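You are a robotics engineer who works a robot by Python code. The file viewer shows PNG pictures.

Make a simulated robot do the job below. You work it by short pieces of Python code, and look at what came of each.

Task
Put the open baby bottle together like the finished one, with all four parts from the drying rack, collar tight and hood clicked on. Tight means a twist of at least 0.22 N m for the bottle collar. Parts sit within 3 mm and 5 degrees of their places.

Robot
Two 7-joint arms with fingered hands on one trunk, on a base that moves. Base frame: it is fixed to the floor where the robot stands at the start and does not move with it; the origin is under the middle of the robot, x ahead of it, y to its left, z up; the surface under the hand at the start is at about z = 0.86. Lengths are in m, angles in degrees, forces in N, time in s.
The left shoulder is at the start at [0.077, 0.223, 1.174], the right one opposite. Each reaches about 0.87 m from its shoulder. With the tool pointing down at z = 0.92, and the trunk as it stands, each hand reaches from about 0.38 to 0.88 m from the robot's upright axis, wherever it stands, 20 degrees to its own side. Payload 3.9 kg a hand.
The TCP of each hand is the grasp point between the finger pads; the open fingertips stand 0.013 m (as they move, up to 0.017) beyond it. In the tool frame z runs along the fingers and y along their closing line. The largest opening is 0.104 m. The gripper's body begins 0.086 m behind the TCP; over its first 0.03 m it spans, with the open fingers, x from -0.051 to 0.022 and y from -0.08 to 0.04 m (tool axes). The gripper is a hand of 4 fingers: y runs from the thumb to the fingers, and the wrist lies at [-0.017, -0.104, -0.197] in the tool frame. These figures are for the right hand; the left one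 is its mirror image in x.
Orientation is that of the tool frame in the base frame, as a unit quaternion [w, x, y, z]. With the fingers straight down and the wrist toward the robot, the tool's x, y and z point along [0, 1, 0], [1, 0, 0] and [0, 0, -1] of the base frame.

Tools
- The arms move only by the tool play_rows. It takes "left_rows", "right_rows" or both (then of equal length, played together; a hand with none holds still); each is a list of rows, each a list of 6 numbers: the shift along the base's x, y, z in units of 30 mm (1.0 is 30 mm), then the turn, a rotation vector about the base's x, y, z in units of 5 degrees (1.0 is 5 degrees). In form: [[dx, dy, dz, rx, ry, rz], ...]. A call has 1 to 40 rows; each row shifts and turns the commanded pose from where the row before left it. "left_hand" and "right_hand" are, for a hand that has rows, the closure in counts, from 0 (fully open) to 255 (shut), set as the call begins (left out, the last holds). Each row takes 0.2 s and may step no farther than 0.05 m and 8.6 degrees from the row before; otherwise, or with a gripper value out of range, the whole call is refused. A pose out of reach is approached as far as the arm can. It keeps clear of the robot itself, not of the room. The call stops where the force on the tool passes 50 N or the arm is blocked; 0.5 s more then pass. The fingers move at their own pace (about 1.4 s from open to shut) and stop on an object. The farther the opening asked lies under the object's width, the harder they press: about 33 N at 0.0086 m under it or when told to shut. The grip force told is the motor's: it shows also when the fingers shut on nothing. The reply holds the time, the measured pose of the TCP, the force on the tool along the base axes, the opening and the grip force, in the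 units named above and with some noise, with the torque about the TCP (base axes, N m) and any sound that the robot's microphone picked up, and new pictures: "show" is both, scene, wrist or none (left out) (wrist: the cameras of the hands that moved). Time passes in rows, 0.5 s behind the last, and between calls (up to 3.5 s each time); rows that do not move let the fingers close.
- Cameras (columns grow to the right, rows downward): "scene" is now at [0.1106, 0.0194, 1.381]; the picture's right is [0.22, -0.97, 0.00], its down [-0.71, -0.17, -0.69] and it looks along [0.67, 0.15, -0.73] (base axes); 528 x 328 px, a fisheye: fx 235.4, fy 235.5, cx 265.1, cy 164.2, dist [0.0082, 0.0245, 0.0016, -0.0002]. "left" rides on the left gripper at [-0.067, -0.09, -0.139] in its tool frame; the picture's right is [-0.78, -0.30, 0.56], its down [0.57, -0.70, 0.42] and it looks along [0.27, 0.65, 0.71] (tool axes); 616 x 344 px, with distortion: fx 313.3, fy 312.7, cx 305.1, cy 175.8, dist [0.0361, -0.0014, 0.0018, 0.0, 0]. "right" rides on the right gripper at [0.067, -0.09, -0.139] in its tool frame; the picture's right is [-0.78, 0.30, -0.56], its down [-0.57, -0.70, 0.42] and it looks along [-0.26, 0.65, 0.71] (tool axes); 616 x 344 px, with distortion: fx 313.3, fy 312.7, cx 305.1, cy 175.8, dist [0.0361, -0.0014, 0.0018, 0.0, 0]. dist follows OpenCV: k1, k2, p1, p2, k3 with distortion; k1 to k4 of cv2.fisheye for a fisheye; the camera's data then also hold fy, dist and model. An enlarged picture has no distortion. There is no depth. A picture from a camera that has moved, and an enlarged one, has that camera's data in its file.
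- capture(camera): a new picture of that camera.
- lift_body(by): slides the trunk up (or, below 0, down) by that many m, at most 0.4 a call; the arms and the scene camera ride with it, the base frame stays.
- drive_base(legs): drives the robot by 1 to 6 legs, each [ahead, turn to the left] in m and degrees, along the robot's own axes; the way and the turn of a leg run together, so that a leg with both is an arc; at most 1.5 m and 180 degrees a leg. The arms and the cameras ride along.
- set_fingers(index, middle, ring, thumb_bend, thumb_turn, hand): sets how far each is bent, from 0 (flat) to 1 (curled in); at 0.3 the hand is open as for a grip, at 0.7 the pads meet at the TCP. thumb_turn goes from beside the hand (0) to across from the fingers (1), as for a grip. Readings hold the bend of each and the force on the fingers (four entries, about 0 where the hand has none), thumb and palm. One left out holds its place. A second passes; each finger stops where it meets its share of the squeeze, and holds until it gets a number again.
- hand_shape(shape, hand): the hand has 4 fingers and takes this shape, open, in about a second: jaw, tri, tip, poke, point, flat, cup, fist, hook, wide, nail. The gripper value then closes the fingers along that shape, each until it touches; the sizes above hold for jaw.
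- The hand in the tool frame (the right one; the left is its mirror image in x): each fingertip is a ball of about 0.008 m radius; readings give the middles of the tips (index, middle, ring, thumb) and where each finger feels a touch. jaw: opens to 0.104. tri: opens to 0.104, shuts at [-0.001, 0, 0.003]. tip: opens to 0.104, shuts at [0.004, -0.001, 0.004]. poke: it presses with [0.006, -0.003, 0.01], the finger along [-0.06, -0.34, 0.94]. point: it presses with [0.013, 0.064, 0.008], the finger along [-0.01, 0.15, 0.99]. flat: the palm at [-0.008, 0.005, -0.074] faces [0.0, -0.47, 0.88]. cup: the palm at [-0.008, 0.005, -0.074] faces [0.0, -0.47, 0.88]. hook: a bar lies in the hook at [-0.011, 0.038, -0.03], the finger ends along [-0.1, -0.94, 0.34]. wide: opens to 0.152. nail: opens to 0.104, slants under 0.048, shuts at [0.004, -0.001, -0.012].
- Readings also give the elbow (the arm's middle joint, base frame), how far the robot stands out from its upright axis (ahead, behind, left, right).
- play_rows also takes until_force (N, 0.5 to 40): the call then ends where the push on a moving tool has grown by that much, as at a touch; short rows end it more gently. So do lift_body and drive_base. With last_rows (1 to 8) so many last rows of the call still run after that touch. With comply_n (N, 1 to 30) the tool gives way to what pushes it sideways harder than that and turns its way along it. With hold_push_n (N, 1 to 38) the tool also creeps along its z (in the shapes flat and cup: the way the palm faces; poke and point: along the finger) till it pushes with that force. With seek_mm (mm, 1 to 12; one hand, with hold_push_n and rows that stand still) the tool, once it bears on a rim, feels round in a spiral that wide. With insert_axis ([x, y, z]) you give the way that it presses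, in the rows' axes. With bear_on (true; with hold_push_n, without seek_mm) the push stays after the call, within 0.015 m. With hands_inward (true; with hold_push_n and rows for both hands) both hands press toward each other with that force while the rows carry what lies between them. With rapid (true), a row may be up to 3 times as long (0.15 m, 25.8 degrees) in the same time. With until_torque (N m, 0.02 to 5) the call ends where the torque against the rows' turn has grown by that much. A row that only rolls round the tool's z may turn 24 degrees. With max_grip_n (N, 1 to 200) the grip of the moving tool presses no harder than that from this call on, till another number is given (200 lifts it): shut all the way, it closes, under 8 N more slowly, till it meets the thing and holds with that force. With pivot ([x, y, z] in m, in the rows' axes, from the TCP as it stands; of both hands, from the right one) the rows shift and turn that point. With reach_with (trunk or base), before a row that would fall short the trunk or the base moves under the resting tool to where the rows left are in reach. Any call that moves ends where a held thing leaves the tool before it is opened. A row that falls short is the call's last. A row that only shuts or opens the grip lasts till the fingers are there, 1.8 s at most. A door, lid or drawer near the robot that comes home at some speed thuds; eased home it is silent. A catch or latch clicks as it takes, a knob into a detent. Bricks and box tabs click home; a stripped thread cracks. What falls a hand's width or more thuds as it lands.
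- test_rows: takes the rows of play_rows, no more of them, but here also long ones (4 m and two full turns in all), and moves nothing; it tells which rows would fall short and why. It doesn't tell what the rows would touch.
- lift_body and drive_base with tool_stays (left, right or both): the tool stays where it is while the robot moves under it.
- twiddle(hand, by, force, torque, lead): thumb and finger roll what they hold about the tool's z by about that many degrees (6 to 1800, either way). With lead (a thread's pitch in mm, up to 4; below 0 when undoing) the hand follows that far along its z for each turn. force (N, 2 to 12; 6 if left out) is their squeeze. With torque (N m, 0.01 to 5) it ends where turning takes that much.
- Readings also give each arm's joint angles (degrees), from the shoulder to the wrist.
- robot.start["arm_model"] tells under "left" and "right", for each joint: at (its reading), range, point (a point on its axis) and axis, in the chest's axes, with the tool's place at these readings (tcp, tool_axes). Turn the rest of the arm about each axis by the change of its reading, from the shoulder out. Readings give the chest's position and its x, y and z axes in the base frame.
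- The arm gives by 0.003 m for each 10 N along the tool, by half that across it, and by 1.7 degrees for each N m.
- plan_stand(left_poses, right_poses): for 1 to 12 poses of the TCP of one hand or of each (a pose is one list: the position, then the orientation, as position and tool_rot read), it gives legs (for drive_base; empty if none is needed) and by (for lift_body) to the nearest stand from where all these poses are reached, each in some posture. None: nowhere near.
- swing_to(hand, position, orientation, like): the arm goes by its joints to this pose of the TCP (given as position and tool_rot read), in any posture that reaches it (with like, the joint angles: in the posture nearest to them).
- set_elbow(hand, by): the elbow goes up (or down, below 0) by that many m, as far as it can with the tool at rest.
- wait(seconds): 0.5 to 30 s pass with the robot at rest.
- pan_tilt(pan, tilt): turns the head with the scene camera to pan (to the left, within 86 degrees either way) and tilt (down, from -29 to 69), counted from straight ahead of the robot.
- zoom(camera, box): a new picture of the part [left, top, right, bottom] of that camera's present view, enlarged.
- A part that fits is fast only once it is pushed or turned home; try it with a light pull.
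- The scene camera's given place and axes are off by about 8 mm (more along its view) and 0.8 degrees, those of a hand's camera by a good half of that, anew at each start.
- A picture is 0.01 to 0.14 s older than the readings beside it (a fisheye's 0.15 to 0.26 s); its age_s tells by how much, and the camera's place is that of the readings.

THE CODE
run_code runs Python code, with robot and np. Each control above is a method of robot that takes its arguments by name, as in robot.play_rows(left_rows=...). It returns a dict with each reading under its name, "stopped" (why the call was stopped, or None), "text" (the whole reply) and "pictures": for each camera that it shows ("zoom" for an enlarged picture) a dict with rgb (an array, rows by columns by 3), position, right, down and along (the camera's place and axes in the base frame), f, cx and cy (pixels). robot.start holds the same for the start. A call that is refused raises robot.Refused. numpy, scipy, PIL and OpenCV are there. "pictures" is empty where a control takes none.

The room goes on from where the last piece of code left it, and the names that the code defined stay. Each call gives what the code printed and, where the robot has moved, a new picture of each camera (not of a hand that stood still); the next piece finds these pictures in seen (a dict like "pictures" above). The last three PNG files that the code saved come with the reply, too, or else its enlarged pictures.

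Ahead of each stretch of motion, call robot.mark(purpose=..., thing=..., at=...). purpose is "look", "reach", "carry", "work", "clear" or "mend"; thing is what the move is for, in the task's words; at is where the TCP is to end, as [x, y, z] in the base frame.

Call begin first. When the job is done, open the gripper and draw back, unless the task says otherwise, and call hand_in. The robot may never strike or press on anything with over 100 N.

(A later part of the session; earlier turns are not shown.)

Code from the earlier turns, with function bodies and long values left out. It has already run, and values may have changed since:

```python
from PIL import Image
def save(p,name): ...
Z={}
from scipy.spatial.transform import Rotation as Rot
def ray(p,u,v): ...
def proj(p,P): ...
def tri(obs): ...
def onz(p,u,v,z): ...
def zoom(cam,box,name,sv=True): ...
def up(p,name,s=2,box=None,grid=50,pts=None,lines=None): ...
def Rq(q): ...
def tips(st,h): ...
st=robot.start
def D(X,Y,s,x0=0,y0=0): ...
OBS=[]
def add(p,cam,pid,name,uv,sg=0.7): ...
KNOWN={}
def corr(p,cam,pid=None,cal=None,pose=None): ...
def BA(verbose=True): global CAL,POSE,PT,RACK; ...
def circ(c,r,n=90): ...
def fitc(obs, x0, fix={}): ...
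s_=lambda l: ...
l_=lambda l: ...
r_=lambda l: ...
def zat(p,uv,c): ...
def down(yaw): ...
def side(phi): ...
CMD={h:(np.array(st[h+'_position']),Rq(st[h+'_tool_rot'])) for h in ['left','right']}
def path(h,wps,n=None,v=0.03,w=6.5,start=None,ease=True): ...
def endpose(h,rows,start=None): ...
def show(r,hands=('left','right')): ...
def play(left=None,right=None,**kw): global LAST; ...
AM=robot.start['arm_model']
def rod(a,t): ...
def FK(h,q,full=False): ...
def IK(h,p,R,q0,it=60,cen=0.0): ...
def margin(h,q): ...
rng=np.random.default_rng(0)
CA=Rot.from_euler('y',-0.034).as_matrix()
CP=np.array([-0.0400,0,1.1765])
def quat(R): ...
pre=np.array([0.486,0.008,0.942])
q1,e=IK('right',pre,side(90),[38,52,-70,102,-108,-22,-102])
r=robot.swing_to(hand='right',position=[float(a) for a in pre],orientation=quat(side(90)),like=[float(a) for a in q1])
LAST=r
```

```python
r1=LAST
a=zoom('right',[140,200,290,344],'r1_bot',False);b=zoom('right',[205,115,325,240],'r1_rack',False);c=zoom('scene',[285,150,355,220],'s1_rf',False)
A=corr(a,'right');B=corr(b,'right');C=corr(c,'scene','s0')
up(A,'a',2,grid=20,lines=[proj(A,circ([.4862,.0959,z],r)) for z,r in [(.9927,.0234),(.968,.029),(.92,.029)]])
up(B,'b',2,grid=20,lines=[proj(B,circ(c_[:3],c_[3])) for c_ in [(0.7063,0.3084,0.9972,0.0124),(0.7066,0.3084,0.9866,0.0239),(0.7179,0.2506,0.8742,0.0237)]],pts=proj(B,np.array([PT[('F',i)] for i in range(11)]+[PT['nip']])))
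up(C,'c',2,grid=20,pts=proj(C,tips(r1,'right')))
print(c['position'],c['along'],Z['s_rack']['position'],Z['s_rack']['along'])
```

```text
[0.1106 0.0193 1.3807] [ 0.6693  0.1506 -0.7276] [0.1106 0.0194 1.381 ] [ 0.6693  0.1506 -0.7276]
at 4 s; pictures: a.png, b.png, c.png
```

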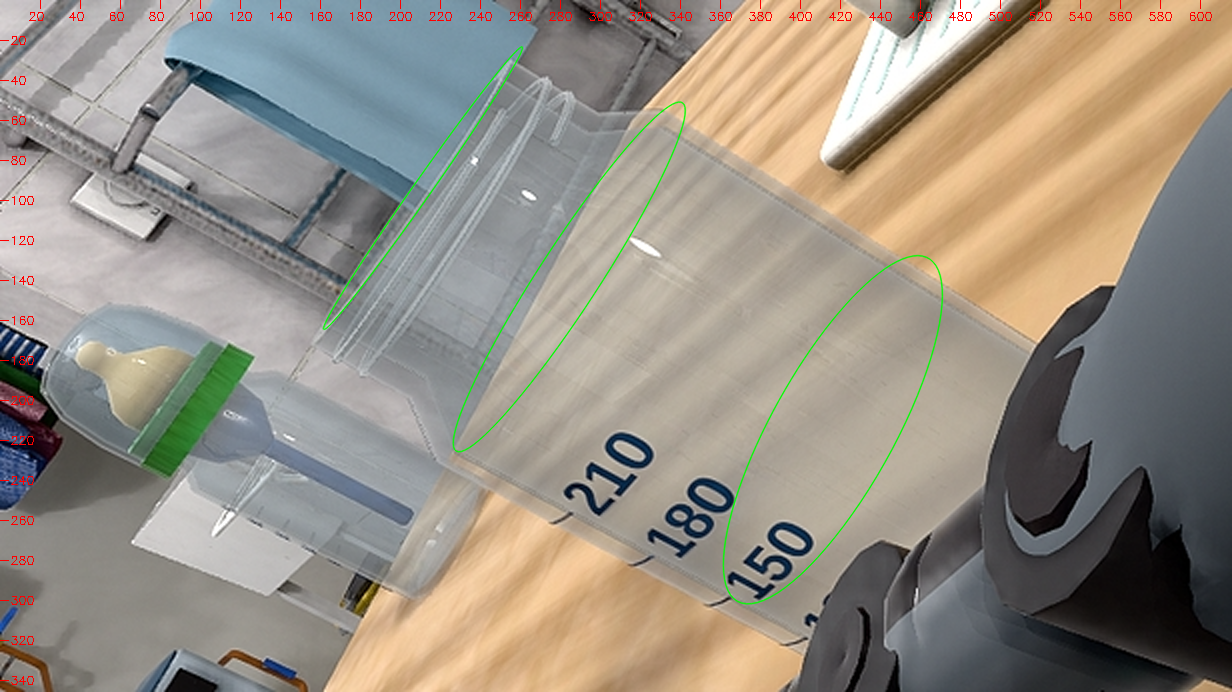

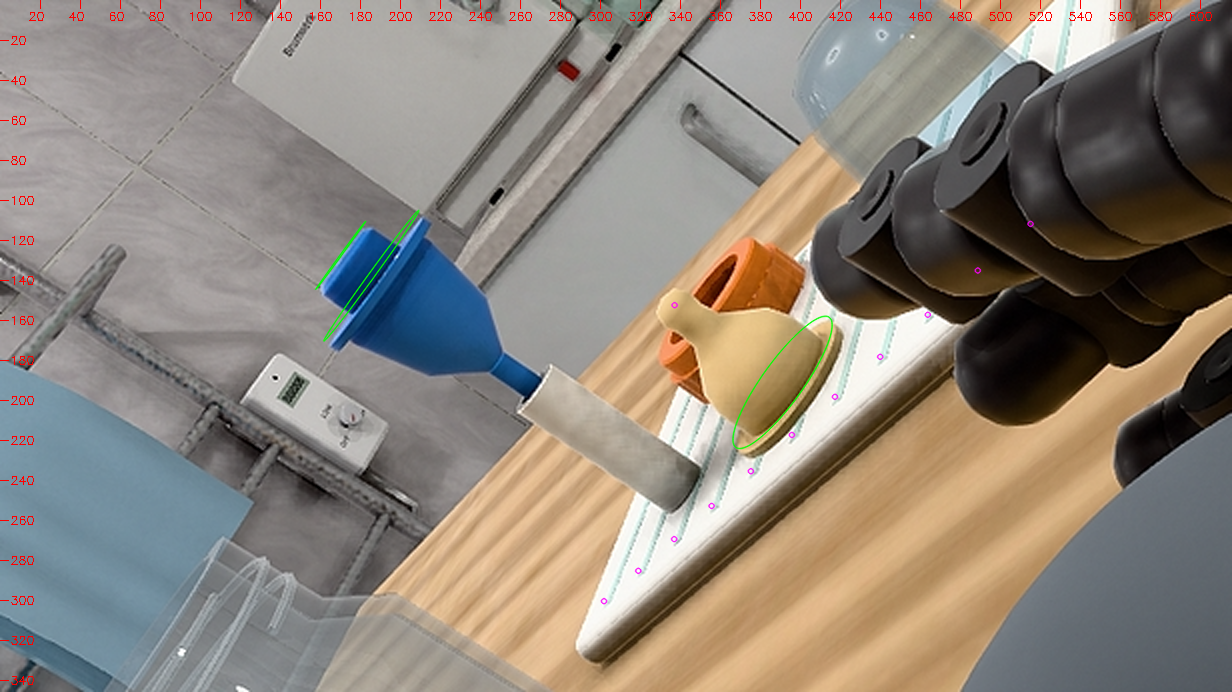

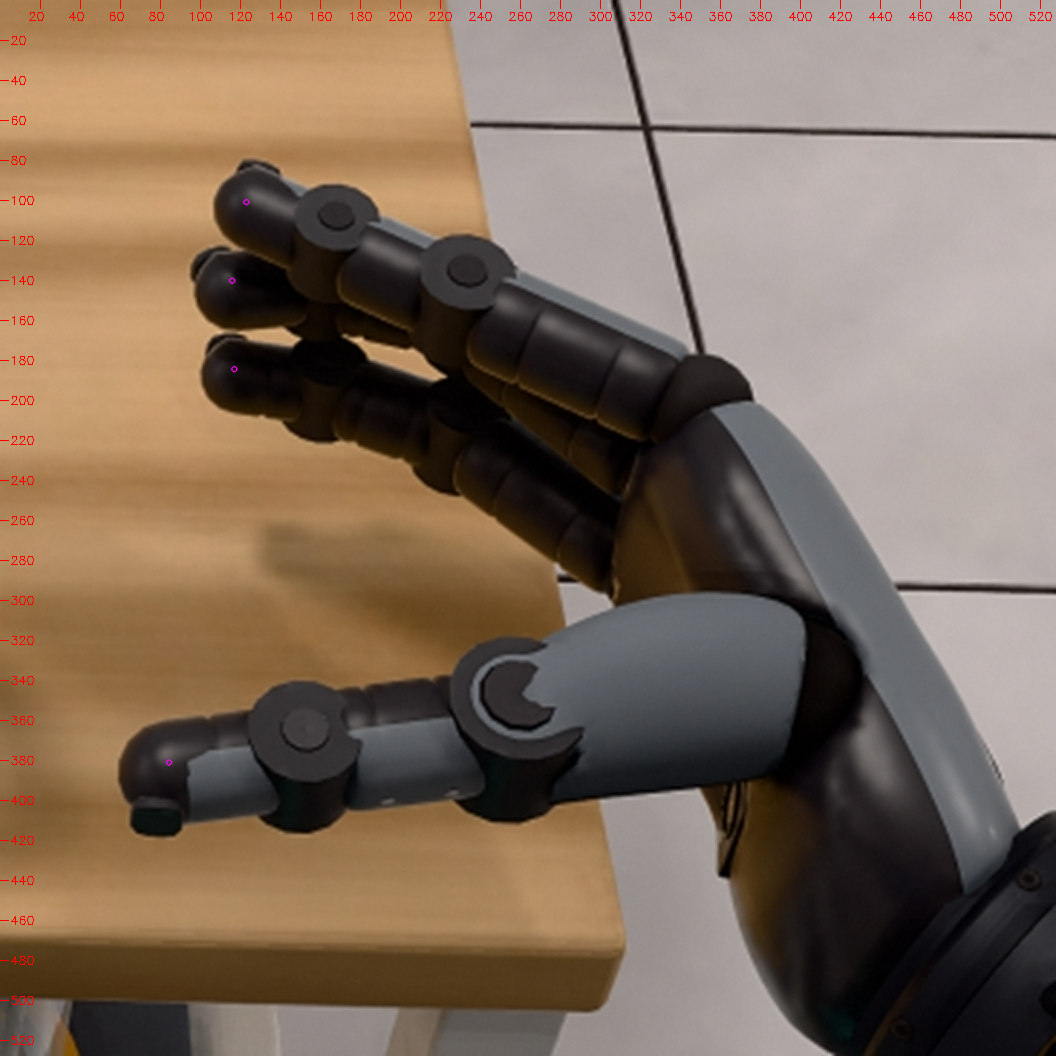

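```python
def addc(p,cam,pid,name,uv,x0,sg=0.8):
    q=corr(p,cam,pid);c,e=fitc([(q,uv)],x0,{2:x0[2]});add(p,cam,pid,name,proj(q,c[:3])[0],sg);return c,e
tr=tips(r1,'right')
for i,q in enumerate([(252,209),(233,290),(237,377),(167,770)]): KNOWN['tr1_%d'%i]=tr[i]; add(Z['s1_rf'],'scene','s0','tr1_%d'%i,D(*q,2),1.5 if i<3 else 3)
add(Z['r1_rack'],'right','r1','nip',D(674,308,2),1)
add(Z['r1_rack'],'right','r1','vknob',D(345.5,260,2),1);add(Z['r1_rack'],'right','r1','vfl',D(376.5,279.5,2),1);add(Z['r1_rack'],'right','r1','hold',D(535,390,2),1)
print(addc(Z['s_rack'],'scene','s0','vknob',s_([(156,80),(291,70),(228,37),(222,111),(175,51),(275,48)]),[0.7063,0.3084,0.9972,0.0124]))
print(addc(Z['l_r1'],'left','l0','vknob',l_([(360,140),(467,95),(430,67),(395,168),(380,92),(447,145)]),[0.7063,0.3084,0.9972,0.0124],1))
print(addc(Z['s_rack'],'scene','s0','vfl',s_([(104,132),(360,120),(230,189),(130,90),(325,70),(140,174),(320,170)]),[0.7066,0.3084,0.9866,0.0239]))
print(addc(Z['l_r1'],'left','l0','vfl',l_([(336,180),(545,110),(485,52),(390,246),(360,115),(500,200)]),[0.7066,0.3084,0.9866,0.0239],1))
print(addc(Z['s_rack'],'scene','s0','hold',s_([(229,378),(322,374),(275,402),(240,361),(308,358)]),[0.7076,0.3087,0.9287,0.0088]))
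print(addc(Z['l_r1'],'left','l0','hold',l_([(516,298),(587,277),(540,322),(570,258)]),[0.7076,0.3087,0.9287,0.0088],1))
print(addc(Z['s_bot2'],'scene','s0','rim',l_([(546,128),(546,370),(379,250),(714,250),(430,162),(665,164)]),[0.4862,0.0959,0.9926,0.0234]))
print(addc(Z['s_bot2'],'scene','s0','bbase',l_([(359,800),(722,800),(540,962),(410,912),(670,915),(460,946),(620,946)]),[0.4862,0.0959,0.861,0.029],2))
OBS.pop()
A=corr(Z['r1_bot'],'right')
def mid(p,a,b):
    o,d1=ray(p,*a);o,d2=ray(p,*b);return proj(p,o+(d1+d2)*0.2)[0]
add(Z['r1_bot'],'right','r1','rim',mid(A,D(316,343,2),D(510,60,2)),1.2)
add(Z['r1_bot'],'right','r1','fintop',D(78,346,2),2);add(Z['s_fin2'],'scene','s0','fintop',D(392,268,2),2)
for i,q in enumerate([(207,180),(298,246)]): pass
up(Z['r1_rack'],'a',4,box=[260,120,500,346],grid=10)
BA()
for k in ['rim','vknob','vfl','hold','nip','fintop','tc']: print(k,PT[k])
```

```text
(array([0.7061, 0.3084, 0.9972, 0.0125]), 0.32)
(array([0.7064, 0.3084, 0.9972, 0.0124]), 0.55)
(array([0.7069, 0.3083, 0.9866, 0.0237]), 0.56)
(array([0.7066, 0.3085, 0.9866, 0.0241]), 0.6)
(array([0.7072, 0.3087, 0.9287, 0.009 ]), 0.39)
(array([0.7079, 0.3086, 0.9287, 0.0087]), 0.17)
(array([0.4863, 0.0959, 0.9926, 0.0234]), 0.22)
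(array([0.4862, 0.0956, 0.861 , 0.0297]), 0.61)
cost 24.357299543213614 337
scene [ 3.2295 -4.3096 -2.0381] [ 0.7024  0.165  -0.0893] sd [1.7084 1.6523 1.2031]
left [ 2.3535 -0.0997  1.4211] [ 0.3113  0.0924 -0.3816] sd [1.1682 0.8999 1.4751]
right [ 4.0269 -3.3289  1.7944] [-0.3483 -0.0914  0.3503] sd [1.0043 0.9638 1.3565]
  l0 [ 0.0517 -0.0028  0.0148] [ 0.0737  0.0277 -0.0822]
  r0 [ 0.1379  0.2986 -0.0195] [-0.1219  0.0097  0.0705]
  r1 [-0.0667 -0.4126  0.0378] [ 0.0284 -0.0376  0.0063]
  s0 [ 0.0272 -0.0327 -0.0077] [ 0.0479  0.0176 -0.0098]
rack [0.7557 0.247  0.8715 0.1974 0.02   0.0659] [0.002  0.0009 0.0014 0.0024 0.0001 0.0003]
rim [0.4854 0.0962 0.9943]
vknob [0.7075 0.3087 0.997 ]
vfl [0.708  0.3087 0.9864]
hold [0.7084 0.309  0.9288]
nip [0.7185 0.2511 0.9145]
fintop [0.5616 0.6657 1.0445]
tc [1.0469 0.041  0.8605]
at 4 s; pictures: a.png
```

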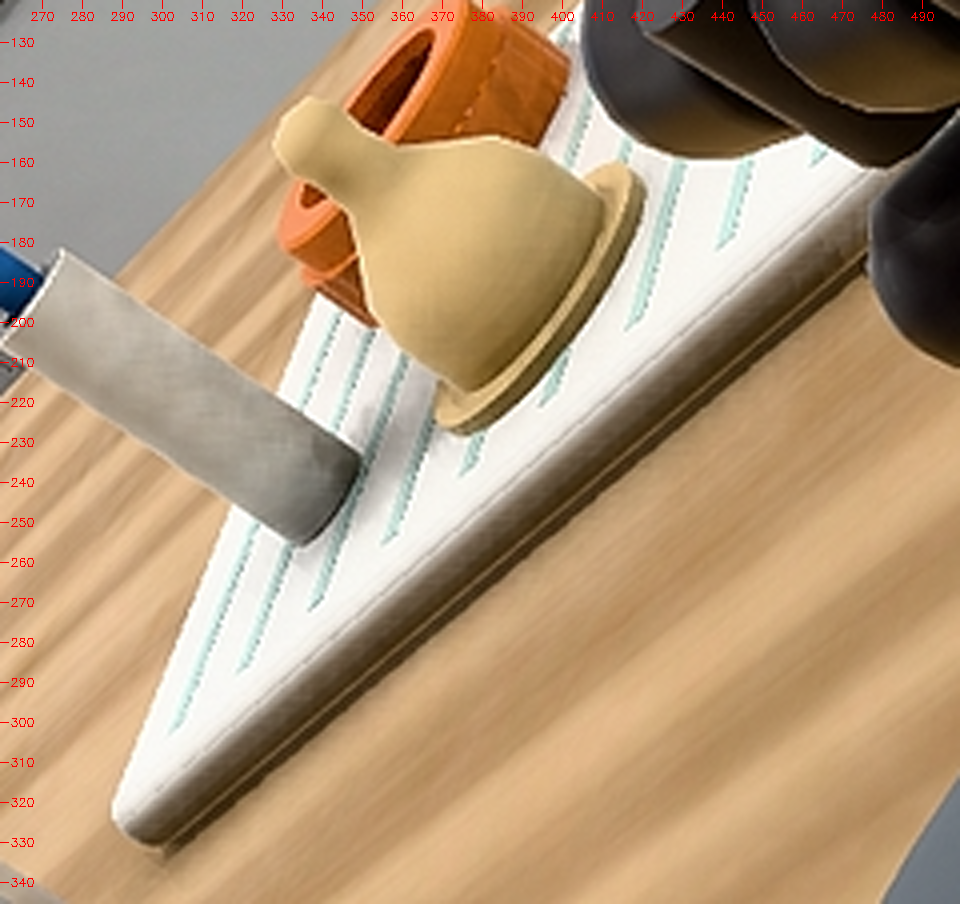

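```python
for i,q in enumerate([(172,731),(243,669),(314,609),(388,543),(465,475),(544,406),(631,329),(722,247),(816,163)]): add(Z['r1_rack'],'right','r1',('F',i),D(*q,4,260,120),1.0)
BA(False)
for k in ['rim','vknob','vfl','hold','nip']: print(k,PT[k])
print(RACK)
robot.mark(purpose='reach',thing='vent insert (left hand) and open bottle (right hand)',at=[0.7075,0.3087,1.045])
r=robot.hand_shape(shape='tri',hand='left');show(r,['left'])
ll=path('left',[([0.7075,0.3087,1.045],down(-20))],n=12)
rr=path('right',[([0.4855,0.05,0.936],None),([0.4855,0.096,0.935],None)],n=12)
r=play(ll,rr,left_hand=140,right_hand=30)
```

```text
rim [0.4853 0.0963 0.9945]
vknob [0.7067 0.3085 0.9975]
vfl [0.7072 0.3085 0.9868]
hold [0.7076 0.3087 0.9292]
nip [0.7177 0.2509 0.915 ]
[0.7549 0.2468 0.8719 0.1969 0.02   0.0658]
t 4.6 stopped None
left p [0.4866, 0.3581, 1.1328] cmd [0.4884 0.357  1.1339] roterr [0.1 0.1 0.1] F [1.0, -0.5, -0.2] T [0.01, 0.0, -0.04] open 0.1036 grip 0.1 ff [0.0, 0.1, 0.1, 0.1, 0.0, 0.1]
   tips [[-0.0123, 0.0588, 0.0032], [0.0106, 0.0603, 0.0045], [0.0299, -0.0067, -0.0487], [0.0004, -0.0602, 0.0016]] q [22.6, 61.3, 13.1, 126.0, 62.3, -105.0, 31.3] elbow [0.1829, 0.4735, 1.0635]
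t 8.2 stopped None
left p [0.7089, 0.3081, 1.0444] cmd [0.7075 0.3087 1.045 ] roterr [ 0.5 -0.1  0.1] F [-0.5, -1.2, 0.8] T [0.0, -0.01, -0.01] open 0.0472 grip 0.1 ff [0.1, 0.1, 0.1, 0.0, 0.0, 0.0]
   tips [[-0.0101, 0.0314, 0.0037], [0.0111, 0.0311, 0.0037], [0.03, -0.0071, -0.0533], [0.0008, -0.0335, 0.0034]] q [54.6, 48.3, -23.4, 75.2, 60.5, -77.7, 1.0] elbow [0.3096, 0.3937, 1.1016]
right p [0.4866, 0.0961, 0.9345] cmd [0.4855 0.096  0.935 ] roterr [-0.2 -0.1 -0.1] F [-0.5, -0.8, -0.6] T [0.03, 0.0, -0.01] open 0.0913 grip 0.0 ff [0.0, 0.0, 0.0, 0.0, 0.0, 0.1]
   tips [[0.0116, 0.0527, 0.0035], [-0.0108, 0.0543, 0.0044], [-0.0339, 0.0538, 0.0003], [-0.0002, -0.0549, 0.0035]] q [37.7, 46.4, -68.6, 96.3, -109.5, -18.2, -104.6] elbow [0.2554, -0.3954, 1.0152]
  > left joints allow a turn about the tool's z of: [50.0, -120.0]
  > right joints allow a turn about the tool's z of: [10.0, -140.0]
at 8 s; pictures: scene, right, left
```

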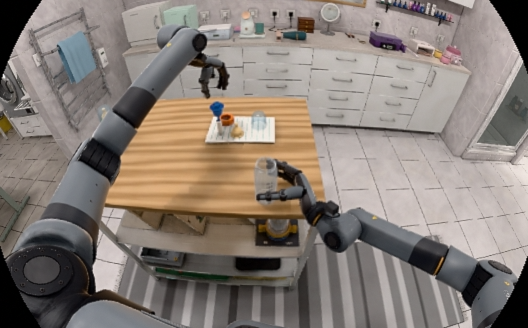

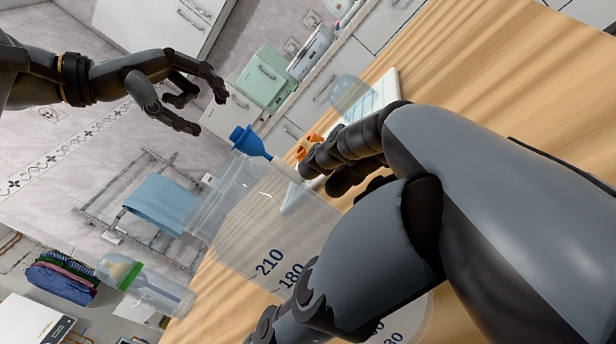

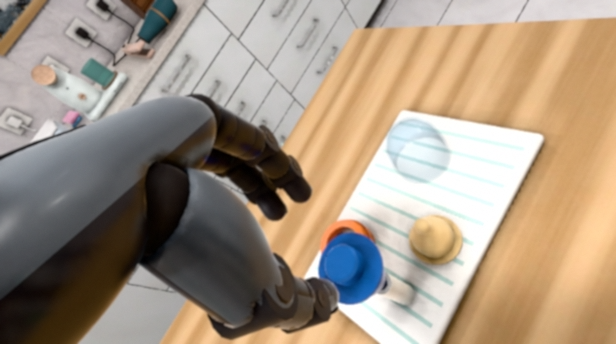

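```python
r2=LAST
a=zoom('left',[300,205,480,344],'l2_a',False);b=zoom('left',[360,100,550,215],'l2_b',False);c=zoom('right',[165,70,290,185],'r2_a',False)
A=corr(a,'left');B=corr(b,'left');C=corr(c,'right')
up(A,'a',2,grid=20);up(B,'b',2,grid=20)
up(C,'c',2,grid=20,pts=proj(C,np.vstack([tips(r2,'left'),PT['vknob'],PT['vfl']])))
F_=np.array([PT[('F',i)] for i in range(11)]);B_=np.array([PT[('B',i)] for i in range(11)])
for n,P in (('A',A),('B',B)): print(n,np.round(proj(P,F_)*2+.5).tolist(),np.round(proj(P,B_)*2+.5).tolist(),np.round(proj(P,np.array([PT['vknob'],PT['vfl'],PT['nip']]))*2+.5).tolist())
```

```text
A [[774.0, 700.0], [829.0, 594.0], [883.0, 490.0], [936.0, 388.0], [988.0, 287.0], [1040.0, 188.0], [1090.0, 90.0], [1140.0, -6.0], [1189.0, -100.0], [1237.0, -194.0], [1285.0, -286.0]] [[252.0, 312.0], [296.0, 235.0], [340.0, 159.0], [383.0, 84.0], [425.0, 10.0], [467.0, -63.0], [509.0, -135.0], [550.0, -207.0], [591.0, -277.0], [631.0, -347.0], [670.0, -416.0]] [[381.0, 285.0], [416.0, 301.0], [784.0, 97.0]]
B [[423.0, 1468.0], [488.0, 1341.0], [553.0, 1217.0], [616.0, 1094.0], [679.0, 974.0], [740.0, 855.0], [801.0, 738.0], [861.0, 623.0], [919.0, 510.0], [977.0, 398.0], [1034.0, 288.0]] [[-202.0, 1003.0], [-149.0, 911.0], [-97.0, 821.0], [-46.0, 731.0], [5.0, 642.0], [56.0, 555.0], [105.0, 468.0], [154.0, 383.0], [203.0, 298.0], [251.0, 215.0], [299.0, 132.0]] [[-48.0, 971.0], [-6.0, 990.0], [434.0, 746.0]]
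at 8 s; pictures: a.png, b.png, c.png
```

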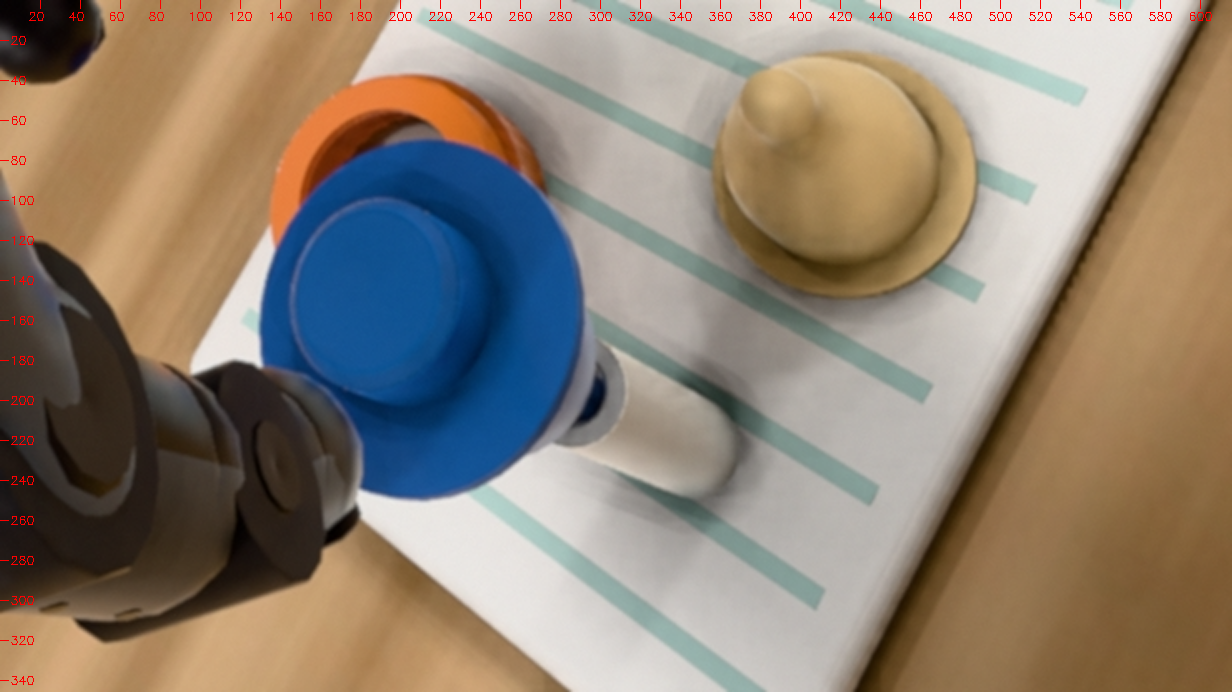

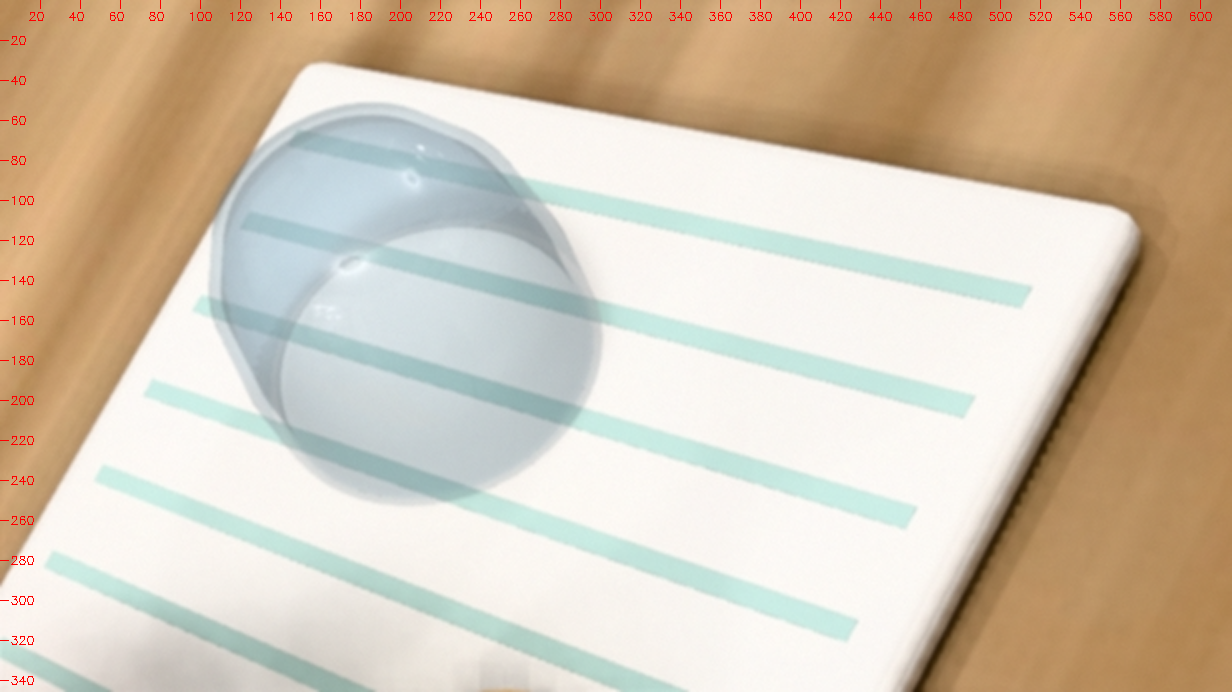

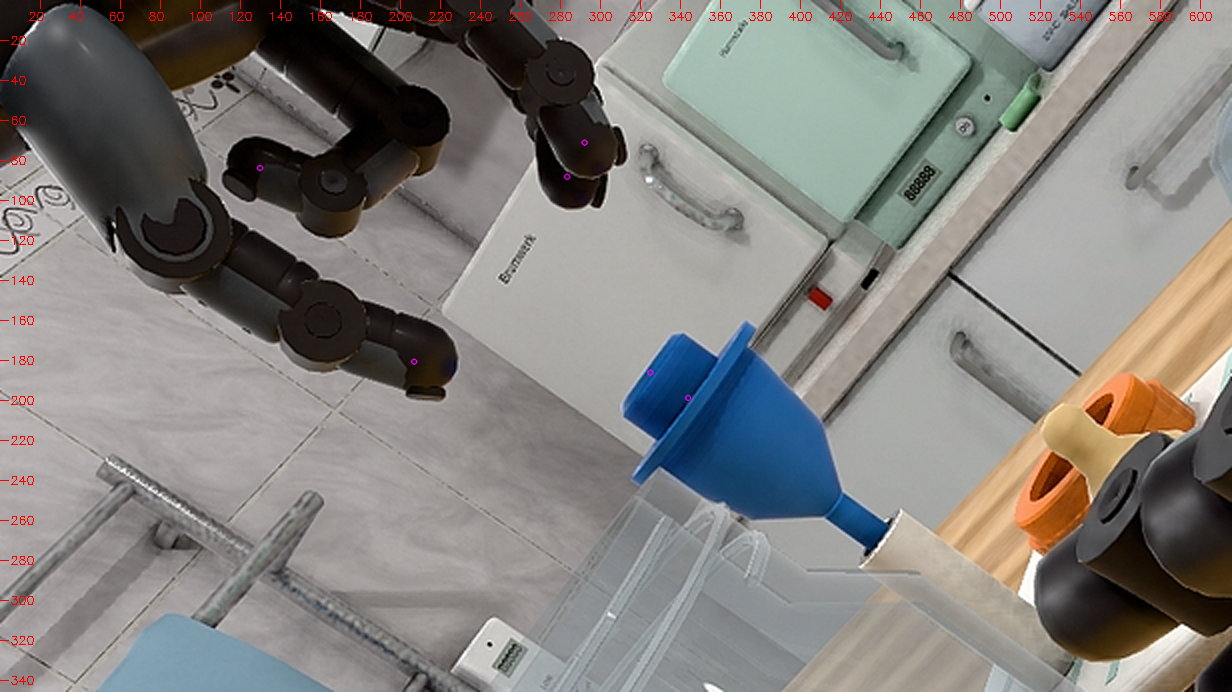

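```python
for i,q in [(1,(821,600)),(2,(875,496)),(3,(928,395)),(4,(981,293)),(5,(1032,194)),(6,(1083,97))]: add(Z['l2_a'],'left','l2',('F',i),D(*q,2))
add(Z['l2_a'],'left','l2',('B',0),D(245,316,2));add(Z['l2_a'],'left','l2',('B',4),D(419,14,2));add(Z['l2_a'],'left','l2','nip',D(776,102,2),1.5)
for i,q in [(7,(852,632)),(8,(911,518)),(9,(969,407)),(10,(1027,297))]: add(Z['l2_b'],'left','l2',('F',i),D(*q,2))
for i,q in [(5,(49,560)),(6,(99,474)),(7,(148,388)),(8,(198,304)),(9,(245,221)),(10,(295,138))]: add(Z['l2_b'],'left','l2',('B',i),D(*q,2))
print(addc(Z['l2_a'],'left','l2','vknob',l_([(293,300),(457,285),(380,198),(372,390),(320,230),(435,225),(430,360)]),[0.7063,0.3084,0.9972,0.0124],1))
print(addc(Z['l2_a'],'left','l2','vfl',l_([(260,330),(583,310),(430,139),(420,498),(300,202),(540,195),(540,435)]),[0.7066,0.3084,0.9866,0.0239],1))
add(Z['r2_a'],'right','r2','vknob',D(649,372,2),1);add(Z['r2_a'],'right','r2','vfl',D(690,399,2),1);add(Z['r2_a'],'right','r2','hold',D(880,539,2),1);add(Z['r2_a'],'right','r2','nip',D(1063,425,2),1)
tl=tips(r2,'left')
for i,q in [(0,(585,146)),(1,(567,179))]: KNOWN['tl2_%d'%i]=tl[i]; add(Z['r2_a'],'right','r2','tl2_%d'%i,D(*q,2),1.5)
BA()
for k in ['rim','vknob','vfl','hold','nip']: print(k,PT[k])
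v=PT['vfl']
robot.mark(purpose='reach',thing='vent insert (left hand) and open bottle (right hand)',at=[float(v[0]),float(v[1]),float(v[2]+0.0035)])
ll=path('left',[([v[0]-0.0005,v[1],v[2]+0.0035],None)],n=7)
r=play(ll,[[0]*6]*7,left_hand=110,right_hand=255,max_grip_n=25)
```

```text
(array([0.7071, 0.3099, 0.9972, 0.0122]), 0.49)
(array([0.7071, 0.3099, 0.9866, 0.024 ]), 1.27)
cost 32.48151572750386 427
scene [ 3.0424 -4.7525 -2.0697] [ 0.6746  0.1745 -0.0762] sd [1.5167 1.296  1.1469]
left [ 2.3937 -0.5846  1.5161] [ 0.3289  0.1734 -0.4364] sd [0.8792 0.7021 0.9266]
right [ 4.1481 -3.5847  1.453 ] [-0.3618 -0.1399  0.328 ] sd [0.9378 0.8645 1.0104]
  l0 [-0.0388  0.2145  0.0096] [ 0.0452 -0.0203 -0.002 ]
  l2 [ 0.0921 -0.2355  0.0061] [ 0.0261  0.0725 -0.0846]
  r0 [0.0945 0.327  0.0498] [-0.1585  0.0465  0.0781]
  r1 [-0.0145 -0.5386 -0.0206] [ 0.0413 -0.0646 -0.0542]
  r2 [-0.0108  0.0289 -0.0139] [ 0.0038 -0.024   0.0524]
  s0 [ 0.026  -0.0345 -0.0078] [ 0.0472  0.0185 -0.0084]
rack [0.7552 0.2468 0.872  0.1968 0.02   0.0658] [0.0011 0.0007 0.0007 0.002  0.     0.0002]
rim [0.4854 0.0963 0.9946]
vknob [0.7068 0.3084 0.9978]
vfl [0.7072 0.3084 0.9868]
hold [0.7077 0.3088 0.9293]
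nip [0.718  0.2508 0.9152]
t 10.1 stopped None
left p [0.708, 0.3106, 0.9885] cmd [0.7067 0.3084 0.9903] roterr [ 0.5 -0.1  0.1] F [-0.9, -0.7, -0.3] T [0.0, 0.03, -0.02] open 0.0567 grip 0.0 ff [0.0, 0.1, 0.0, 0.0, 0.1, 0.0]
   tips [[-0.0096, 0.0373, 0.0035], [0.0102, 0.0371, 0.0038], [0.03, -0.0071, -0.0533], [-0.0002, -0.0381, 0.003]] q [49.2, 47.0, -24.1, 75.7, 58.5, -72.6, 0.4] elbow [0.2969, 0.3917, 1.0796]
right p [0.4864, 0.0962, 0.9347] cmd [0.4855 0.096  0.935 ] roterr [-0.2 -0.2 -0.1] F [-0.2, 0.3, 1.5] T [0.0, 0.05, -0.01] open 0.0553 grip 22.8 ff [0.4, 0.5, 0.7, 0.0, 1.8, 0.0]
   tips [[0.0096, 0.0322, 0.0045], [-0.0116, 0.0321, 0.0038], [-0.0323, 0.0323, 0.0005], [-0.0003, -0.0403, 0.0032]] q [37.7, 46.4, -68.6, 96.3, -109.6, -18.3, -104.6] elbow [0.2554, -0.3954, 1.0152]
  > right_touch: [[0.0097, 0.0254, 0.0031], [-0.0115, 0.0247, 0.0018], [-0.0323, 0.0251, -0.0009], [-0.0007, -0.0334, 0.0013]]
  > left joints allow a turn about the tool's z of: [50.0, -120.0]
  > right joints allow a turn about the tool's z of: [10.0, -140.0]
at 10 s; pictures: scene, right, left
```

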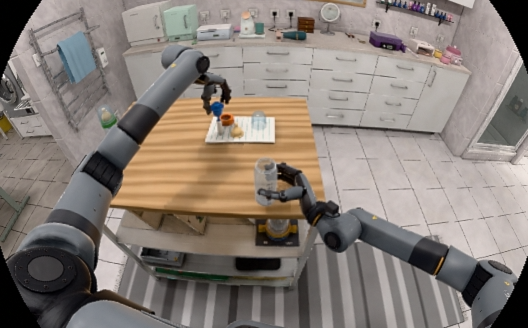

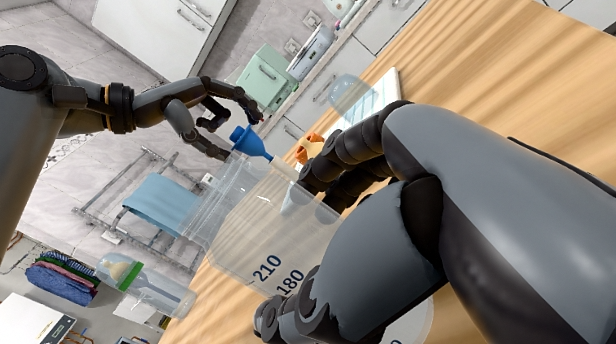

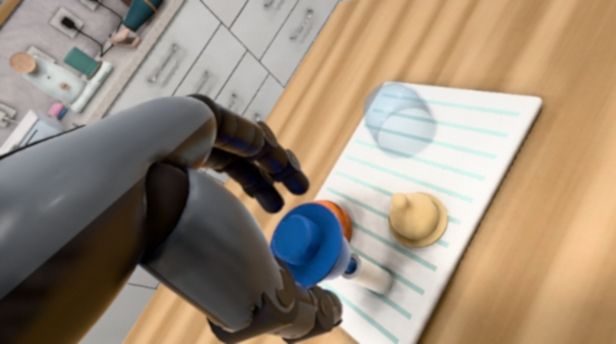

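```python
r3=LAST
a=zoom('right',[185,90,285,190],'r3_a',False);b=zoom('scene',[195,85,245,135],'s3_a',False);c=zoom('left',[230,150,400,344],'l3',False)
A=corr(a,'right','r2');B=corr(b,'scene','s0');C=corr(c,'left')
for P,n in((A,'a'),(B,'b'),(C,'c')): up(P,n,2,grid=20,pts=proj(P,tips(r3,'left')),lines=[proj(P,circ(PT['vfl'],.024))])
```

```text
at 10 s; pictures: a.png, b.png, c.png
```

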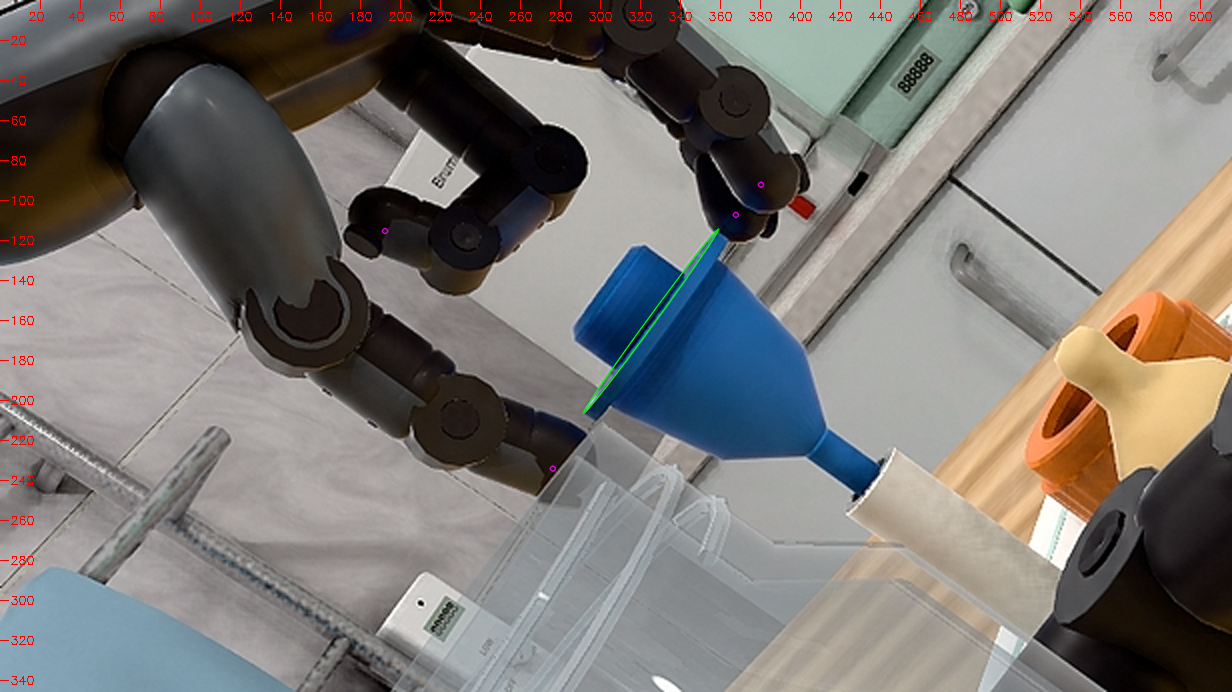

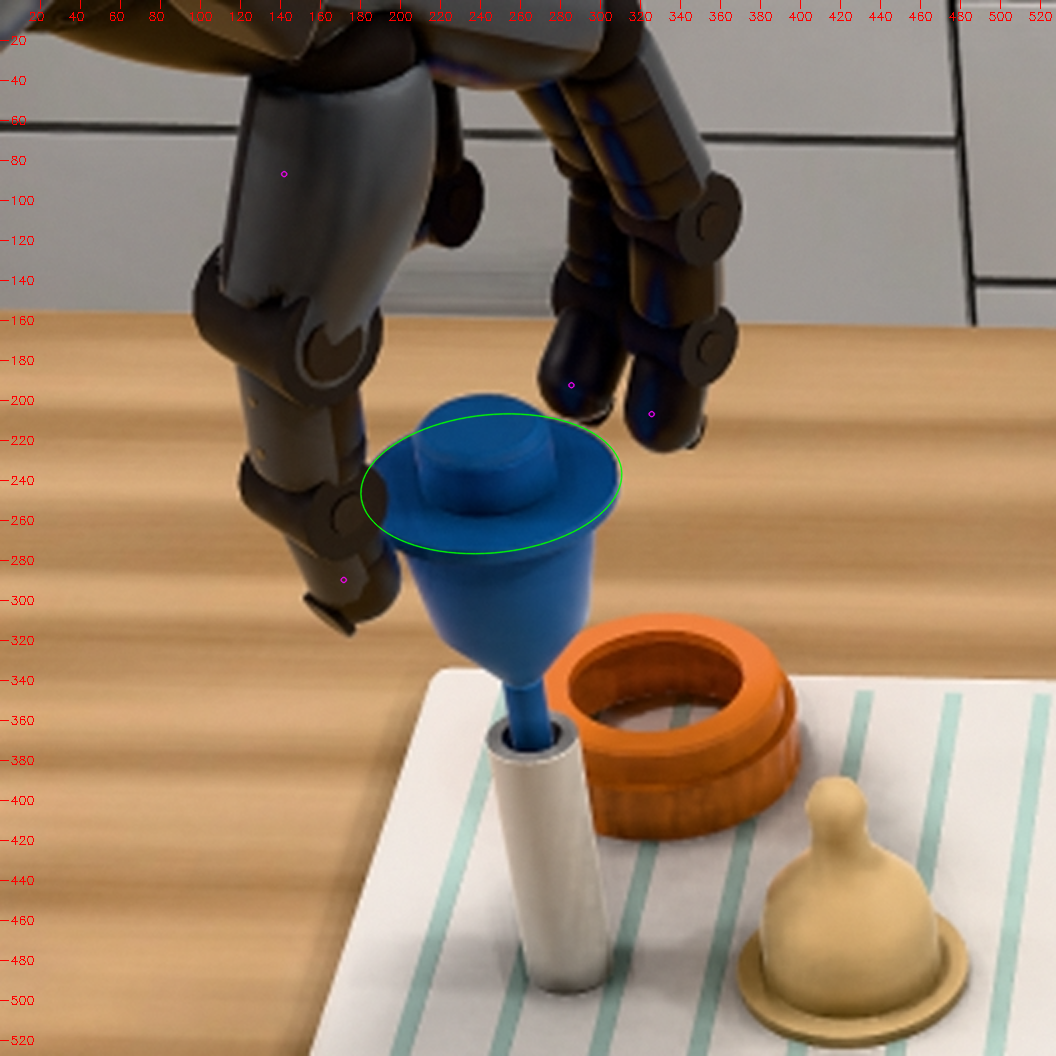

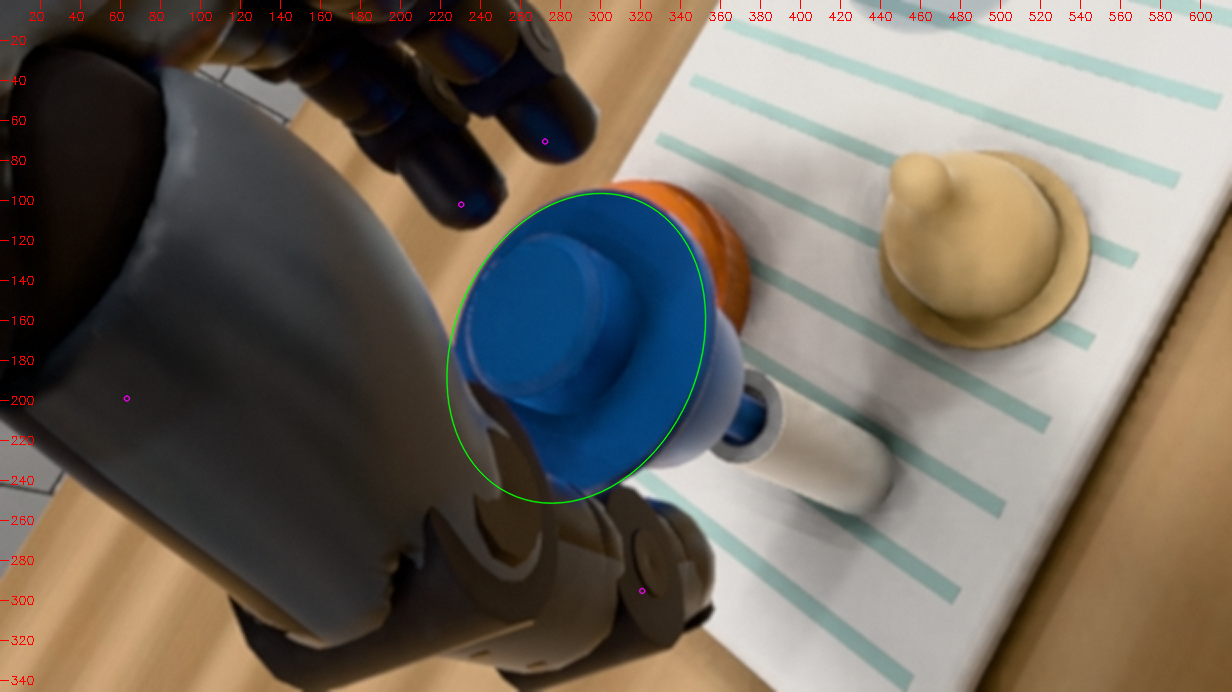

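```python
r=play([[0]*6]*5,left_hand=255,max_grip_n=7)
show(r,['right'])
if 0.040<r['left_opening']<0.050 and r['left_grasp_force']>3:
    robot.mark(purpose='carry',thing='vent insert',at=[0.483,0.096,0.999])
    p=CMD['left'][0]
    r=play(path('left',[(p+[0,0,0.085],None)],n=8))
r4=r
```

```text
t 12.0 stopped None
left p [0.708, 0.3107, 0.9886] cmd [0.7067 0.3084 0.9903] roterr [ 0.5 -0.1  0.1] F [0.4, -0.3, -0.5] T [-0.03, 0.02, -0.02] open 0.0403 grip 6.7 ff [3.7, 3.5, 0.0, 0.0, 7.0, 0.0]
   tips [[-0.0095, 0.0281, 0.0043], [0.0108, 0.0266, 0.004], [0.0299, -0.0074, -0.061], [0.0004, -0.0293, 0.0039]] q [49.3, 47.0, -24.1, 75.7, 58.5, -72.6, 0.4] elbow [0.2969, 0.3917, 1.0796]
  > left_mean force: [-0.12, -0.06, 0.08]
  > left_touch: [[-0.0069, 0.0227, 0.0035], [0.0093, 0.0223, 0.0038], -, [-0.0011, -0.024, 0.0029]]
  > right_mean force: [-0.16, 0.21, 0.95]
  > right_touch: [[0.01, 0.0261, 0.0035], [-0.0115, 0.0253, 0.0028], [-0.0319, 0.0264, -0.0014], [0.0001, -0.0317, 0.0012]]
  > left joints allow a turn about the tool's z of: [50.0, -120.0]
t 12.0 stopped None
right p [0.4864, 0.0963, 0.9348] cmd [0.4855 0.096  0.935 ] roterr [-0.2 -0.2 -0.1] F [0.2, 0.9, 1.7] T [0.0, -0.03, 0.02] open 0.0471 grip 25.8 ff [13.9, 7.4, 3.0, 0.0, 23.6, 0.0]
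   tips [[0.0114, 0.0297, 0.0038], [-0.0111, 0.0309, 0.0038], [-0.0323, 0.0323, 0.0005], [0.0003, -0.0359, 0.0028]] q [37.7, 46.4, -68.6, 96.3, -109.5, -18.2, -104.7] elbow [0.2554, -0.3954, 1.0152]
  > left_mean force: [-0.12, -0.06, 0.08]
  > left_touch: [[-0.0069, 0.0227, 0.0035], [0.0093, 0.0223, 0.0038], -, [-0.0011, -0.024, 0.0029]]
  > right_mean force: [-0.16, 0.21, 0.95]
  > right_touch: [[0.01, 0.0261, 0.0035], [-0.0115, 0.0253, 0.0028], [-0.0319, 0.0264, -0.0014], [0.0001, -0.0317, 0.0012]]
  > left joints allow a turn about the tool's z of: [50.0, -120.0]
t 13.9 stopped None
left p [0.7091, 0.3101, 1.0727] cmd [0.7067 0.3084 1.0753] roterr [ 0.5 -0.2  0.2] F [0.2, 0.7, 0.3] T [-0.02, -0.03, 0.0] open 0.0403 grip 6.9 ff [3.7, 3.3, 0.1, 0.1, 6.8, 0.0]
   tips [[-0.0095, 0.0281, 0.0043], [0.0108, 0.0266, 0.004], [0.03, -0.0053, -0.0632], [0.0004, -0.0293, 0.0039]] q [57.7, 48.6, -22.6, 74.1, 61.1, -80.6, 0.9] elbow [0.3177, 0.3898, 1.1151]
  > left_touch: [[-0.0067, 0.0223, 0.0041], [0.0085, 0.0218, 0.0042], -, [-0.0009, -0.0234, 0.0036]]
  > right_touch: [[0.0103, 0.0263, 0.0031], [-0.0104, 0.0252, 0.0025], [-0.0316, 0.0254, -0.0011], [-0.0011, -0.0325, 0.0004]]
  > left joints allow a turn about the tool's z of: [50.0, -120.0]
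at 14 s; pictures: scene, right, left
```

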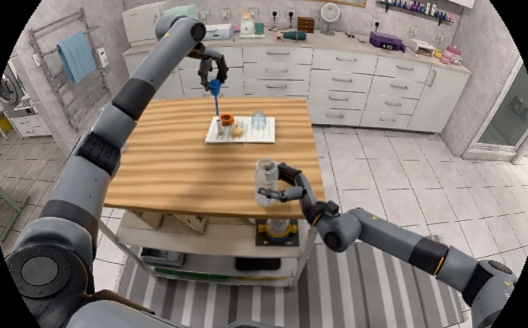

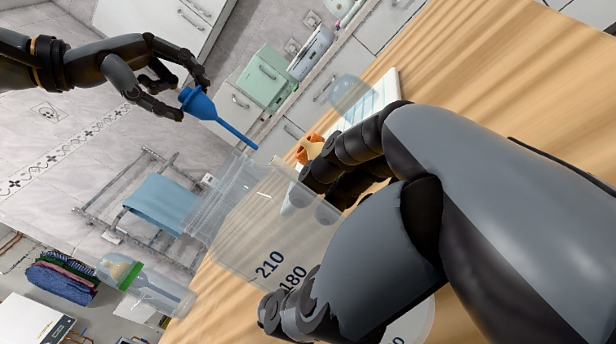

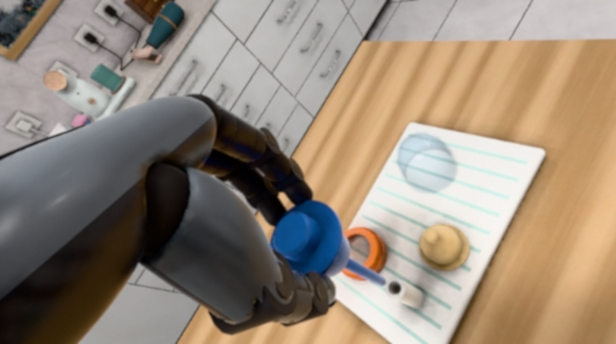

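```python
a=zoom('right',[165,70,285,170],'r4_a',False);b=zoom('scene',[240,148,295,203],'s4_b',False);c=zoom('right',[160,135,290,255],'r4_b',False);d=zoom('scene',[185,65,250,130],'s4_a',False)
A=corr(a,'right','r2');B=corr(b,'scene','s0');C=corr(c,'right','r2');Dd=corr(d,'scene','s0')
pl=np.array(r4['left_position']);Rl=Rq(r4['left_tool_rot'])
ax=pl+Rl.apply([[0,0,0.003],[0,0,0.117]])
Image.fromarray(np.hstack([up(A,None,2,box=[100,0,540,346],grid=20,lines=[proj(A,ax)]),up(Dd,None,2,box=[130,60,400,406],grid=20,lines=[proj(Dd,ax)])])).save('a.png')
up(B,'b',2,grid=20,lines=[proj(B,circ(PT['rim'],.0234))]);up(C,'c',2,grid=20,lines=[proj(C,circ(PT['rim'],.0234))])
print(ax)
```

```text
[[0.7091 0.3101 1.0697]
 [0.7095 0.3112 0.9557]]
at 14 s; pictures: a.png, b.png, c.png
```

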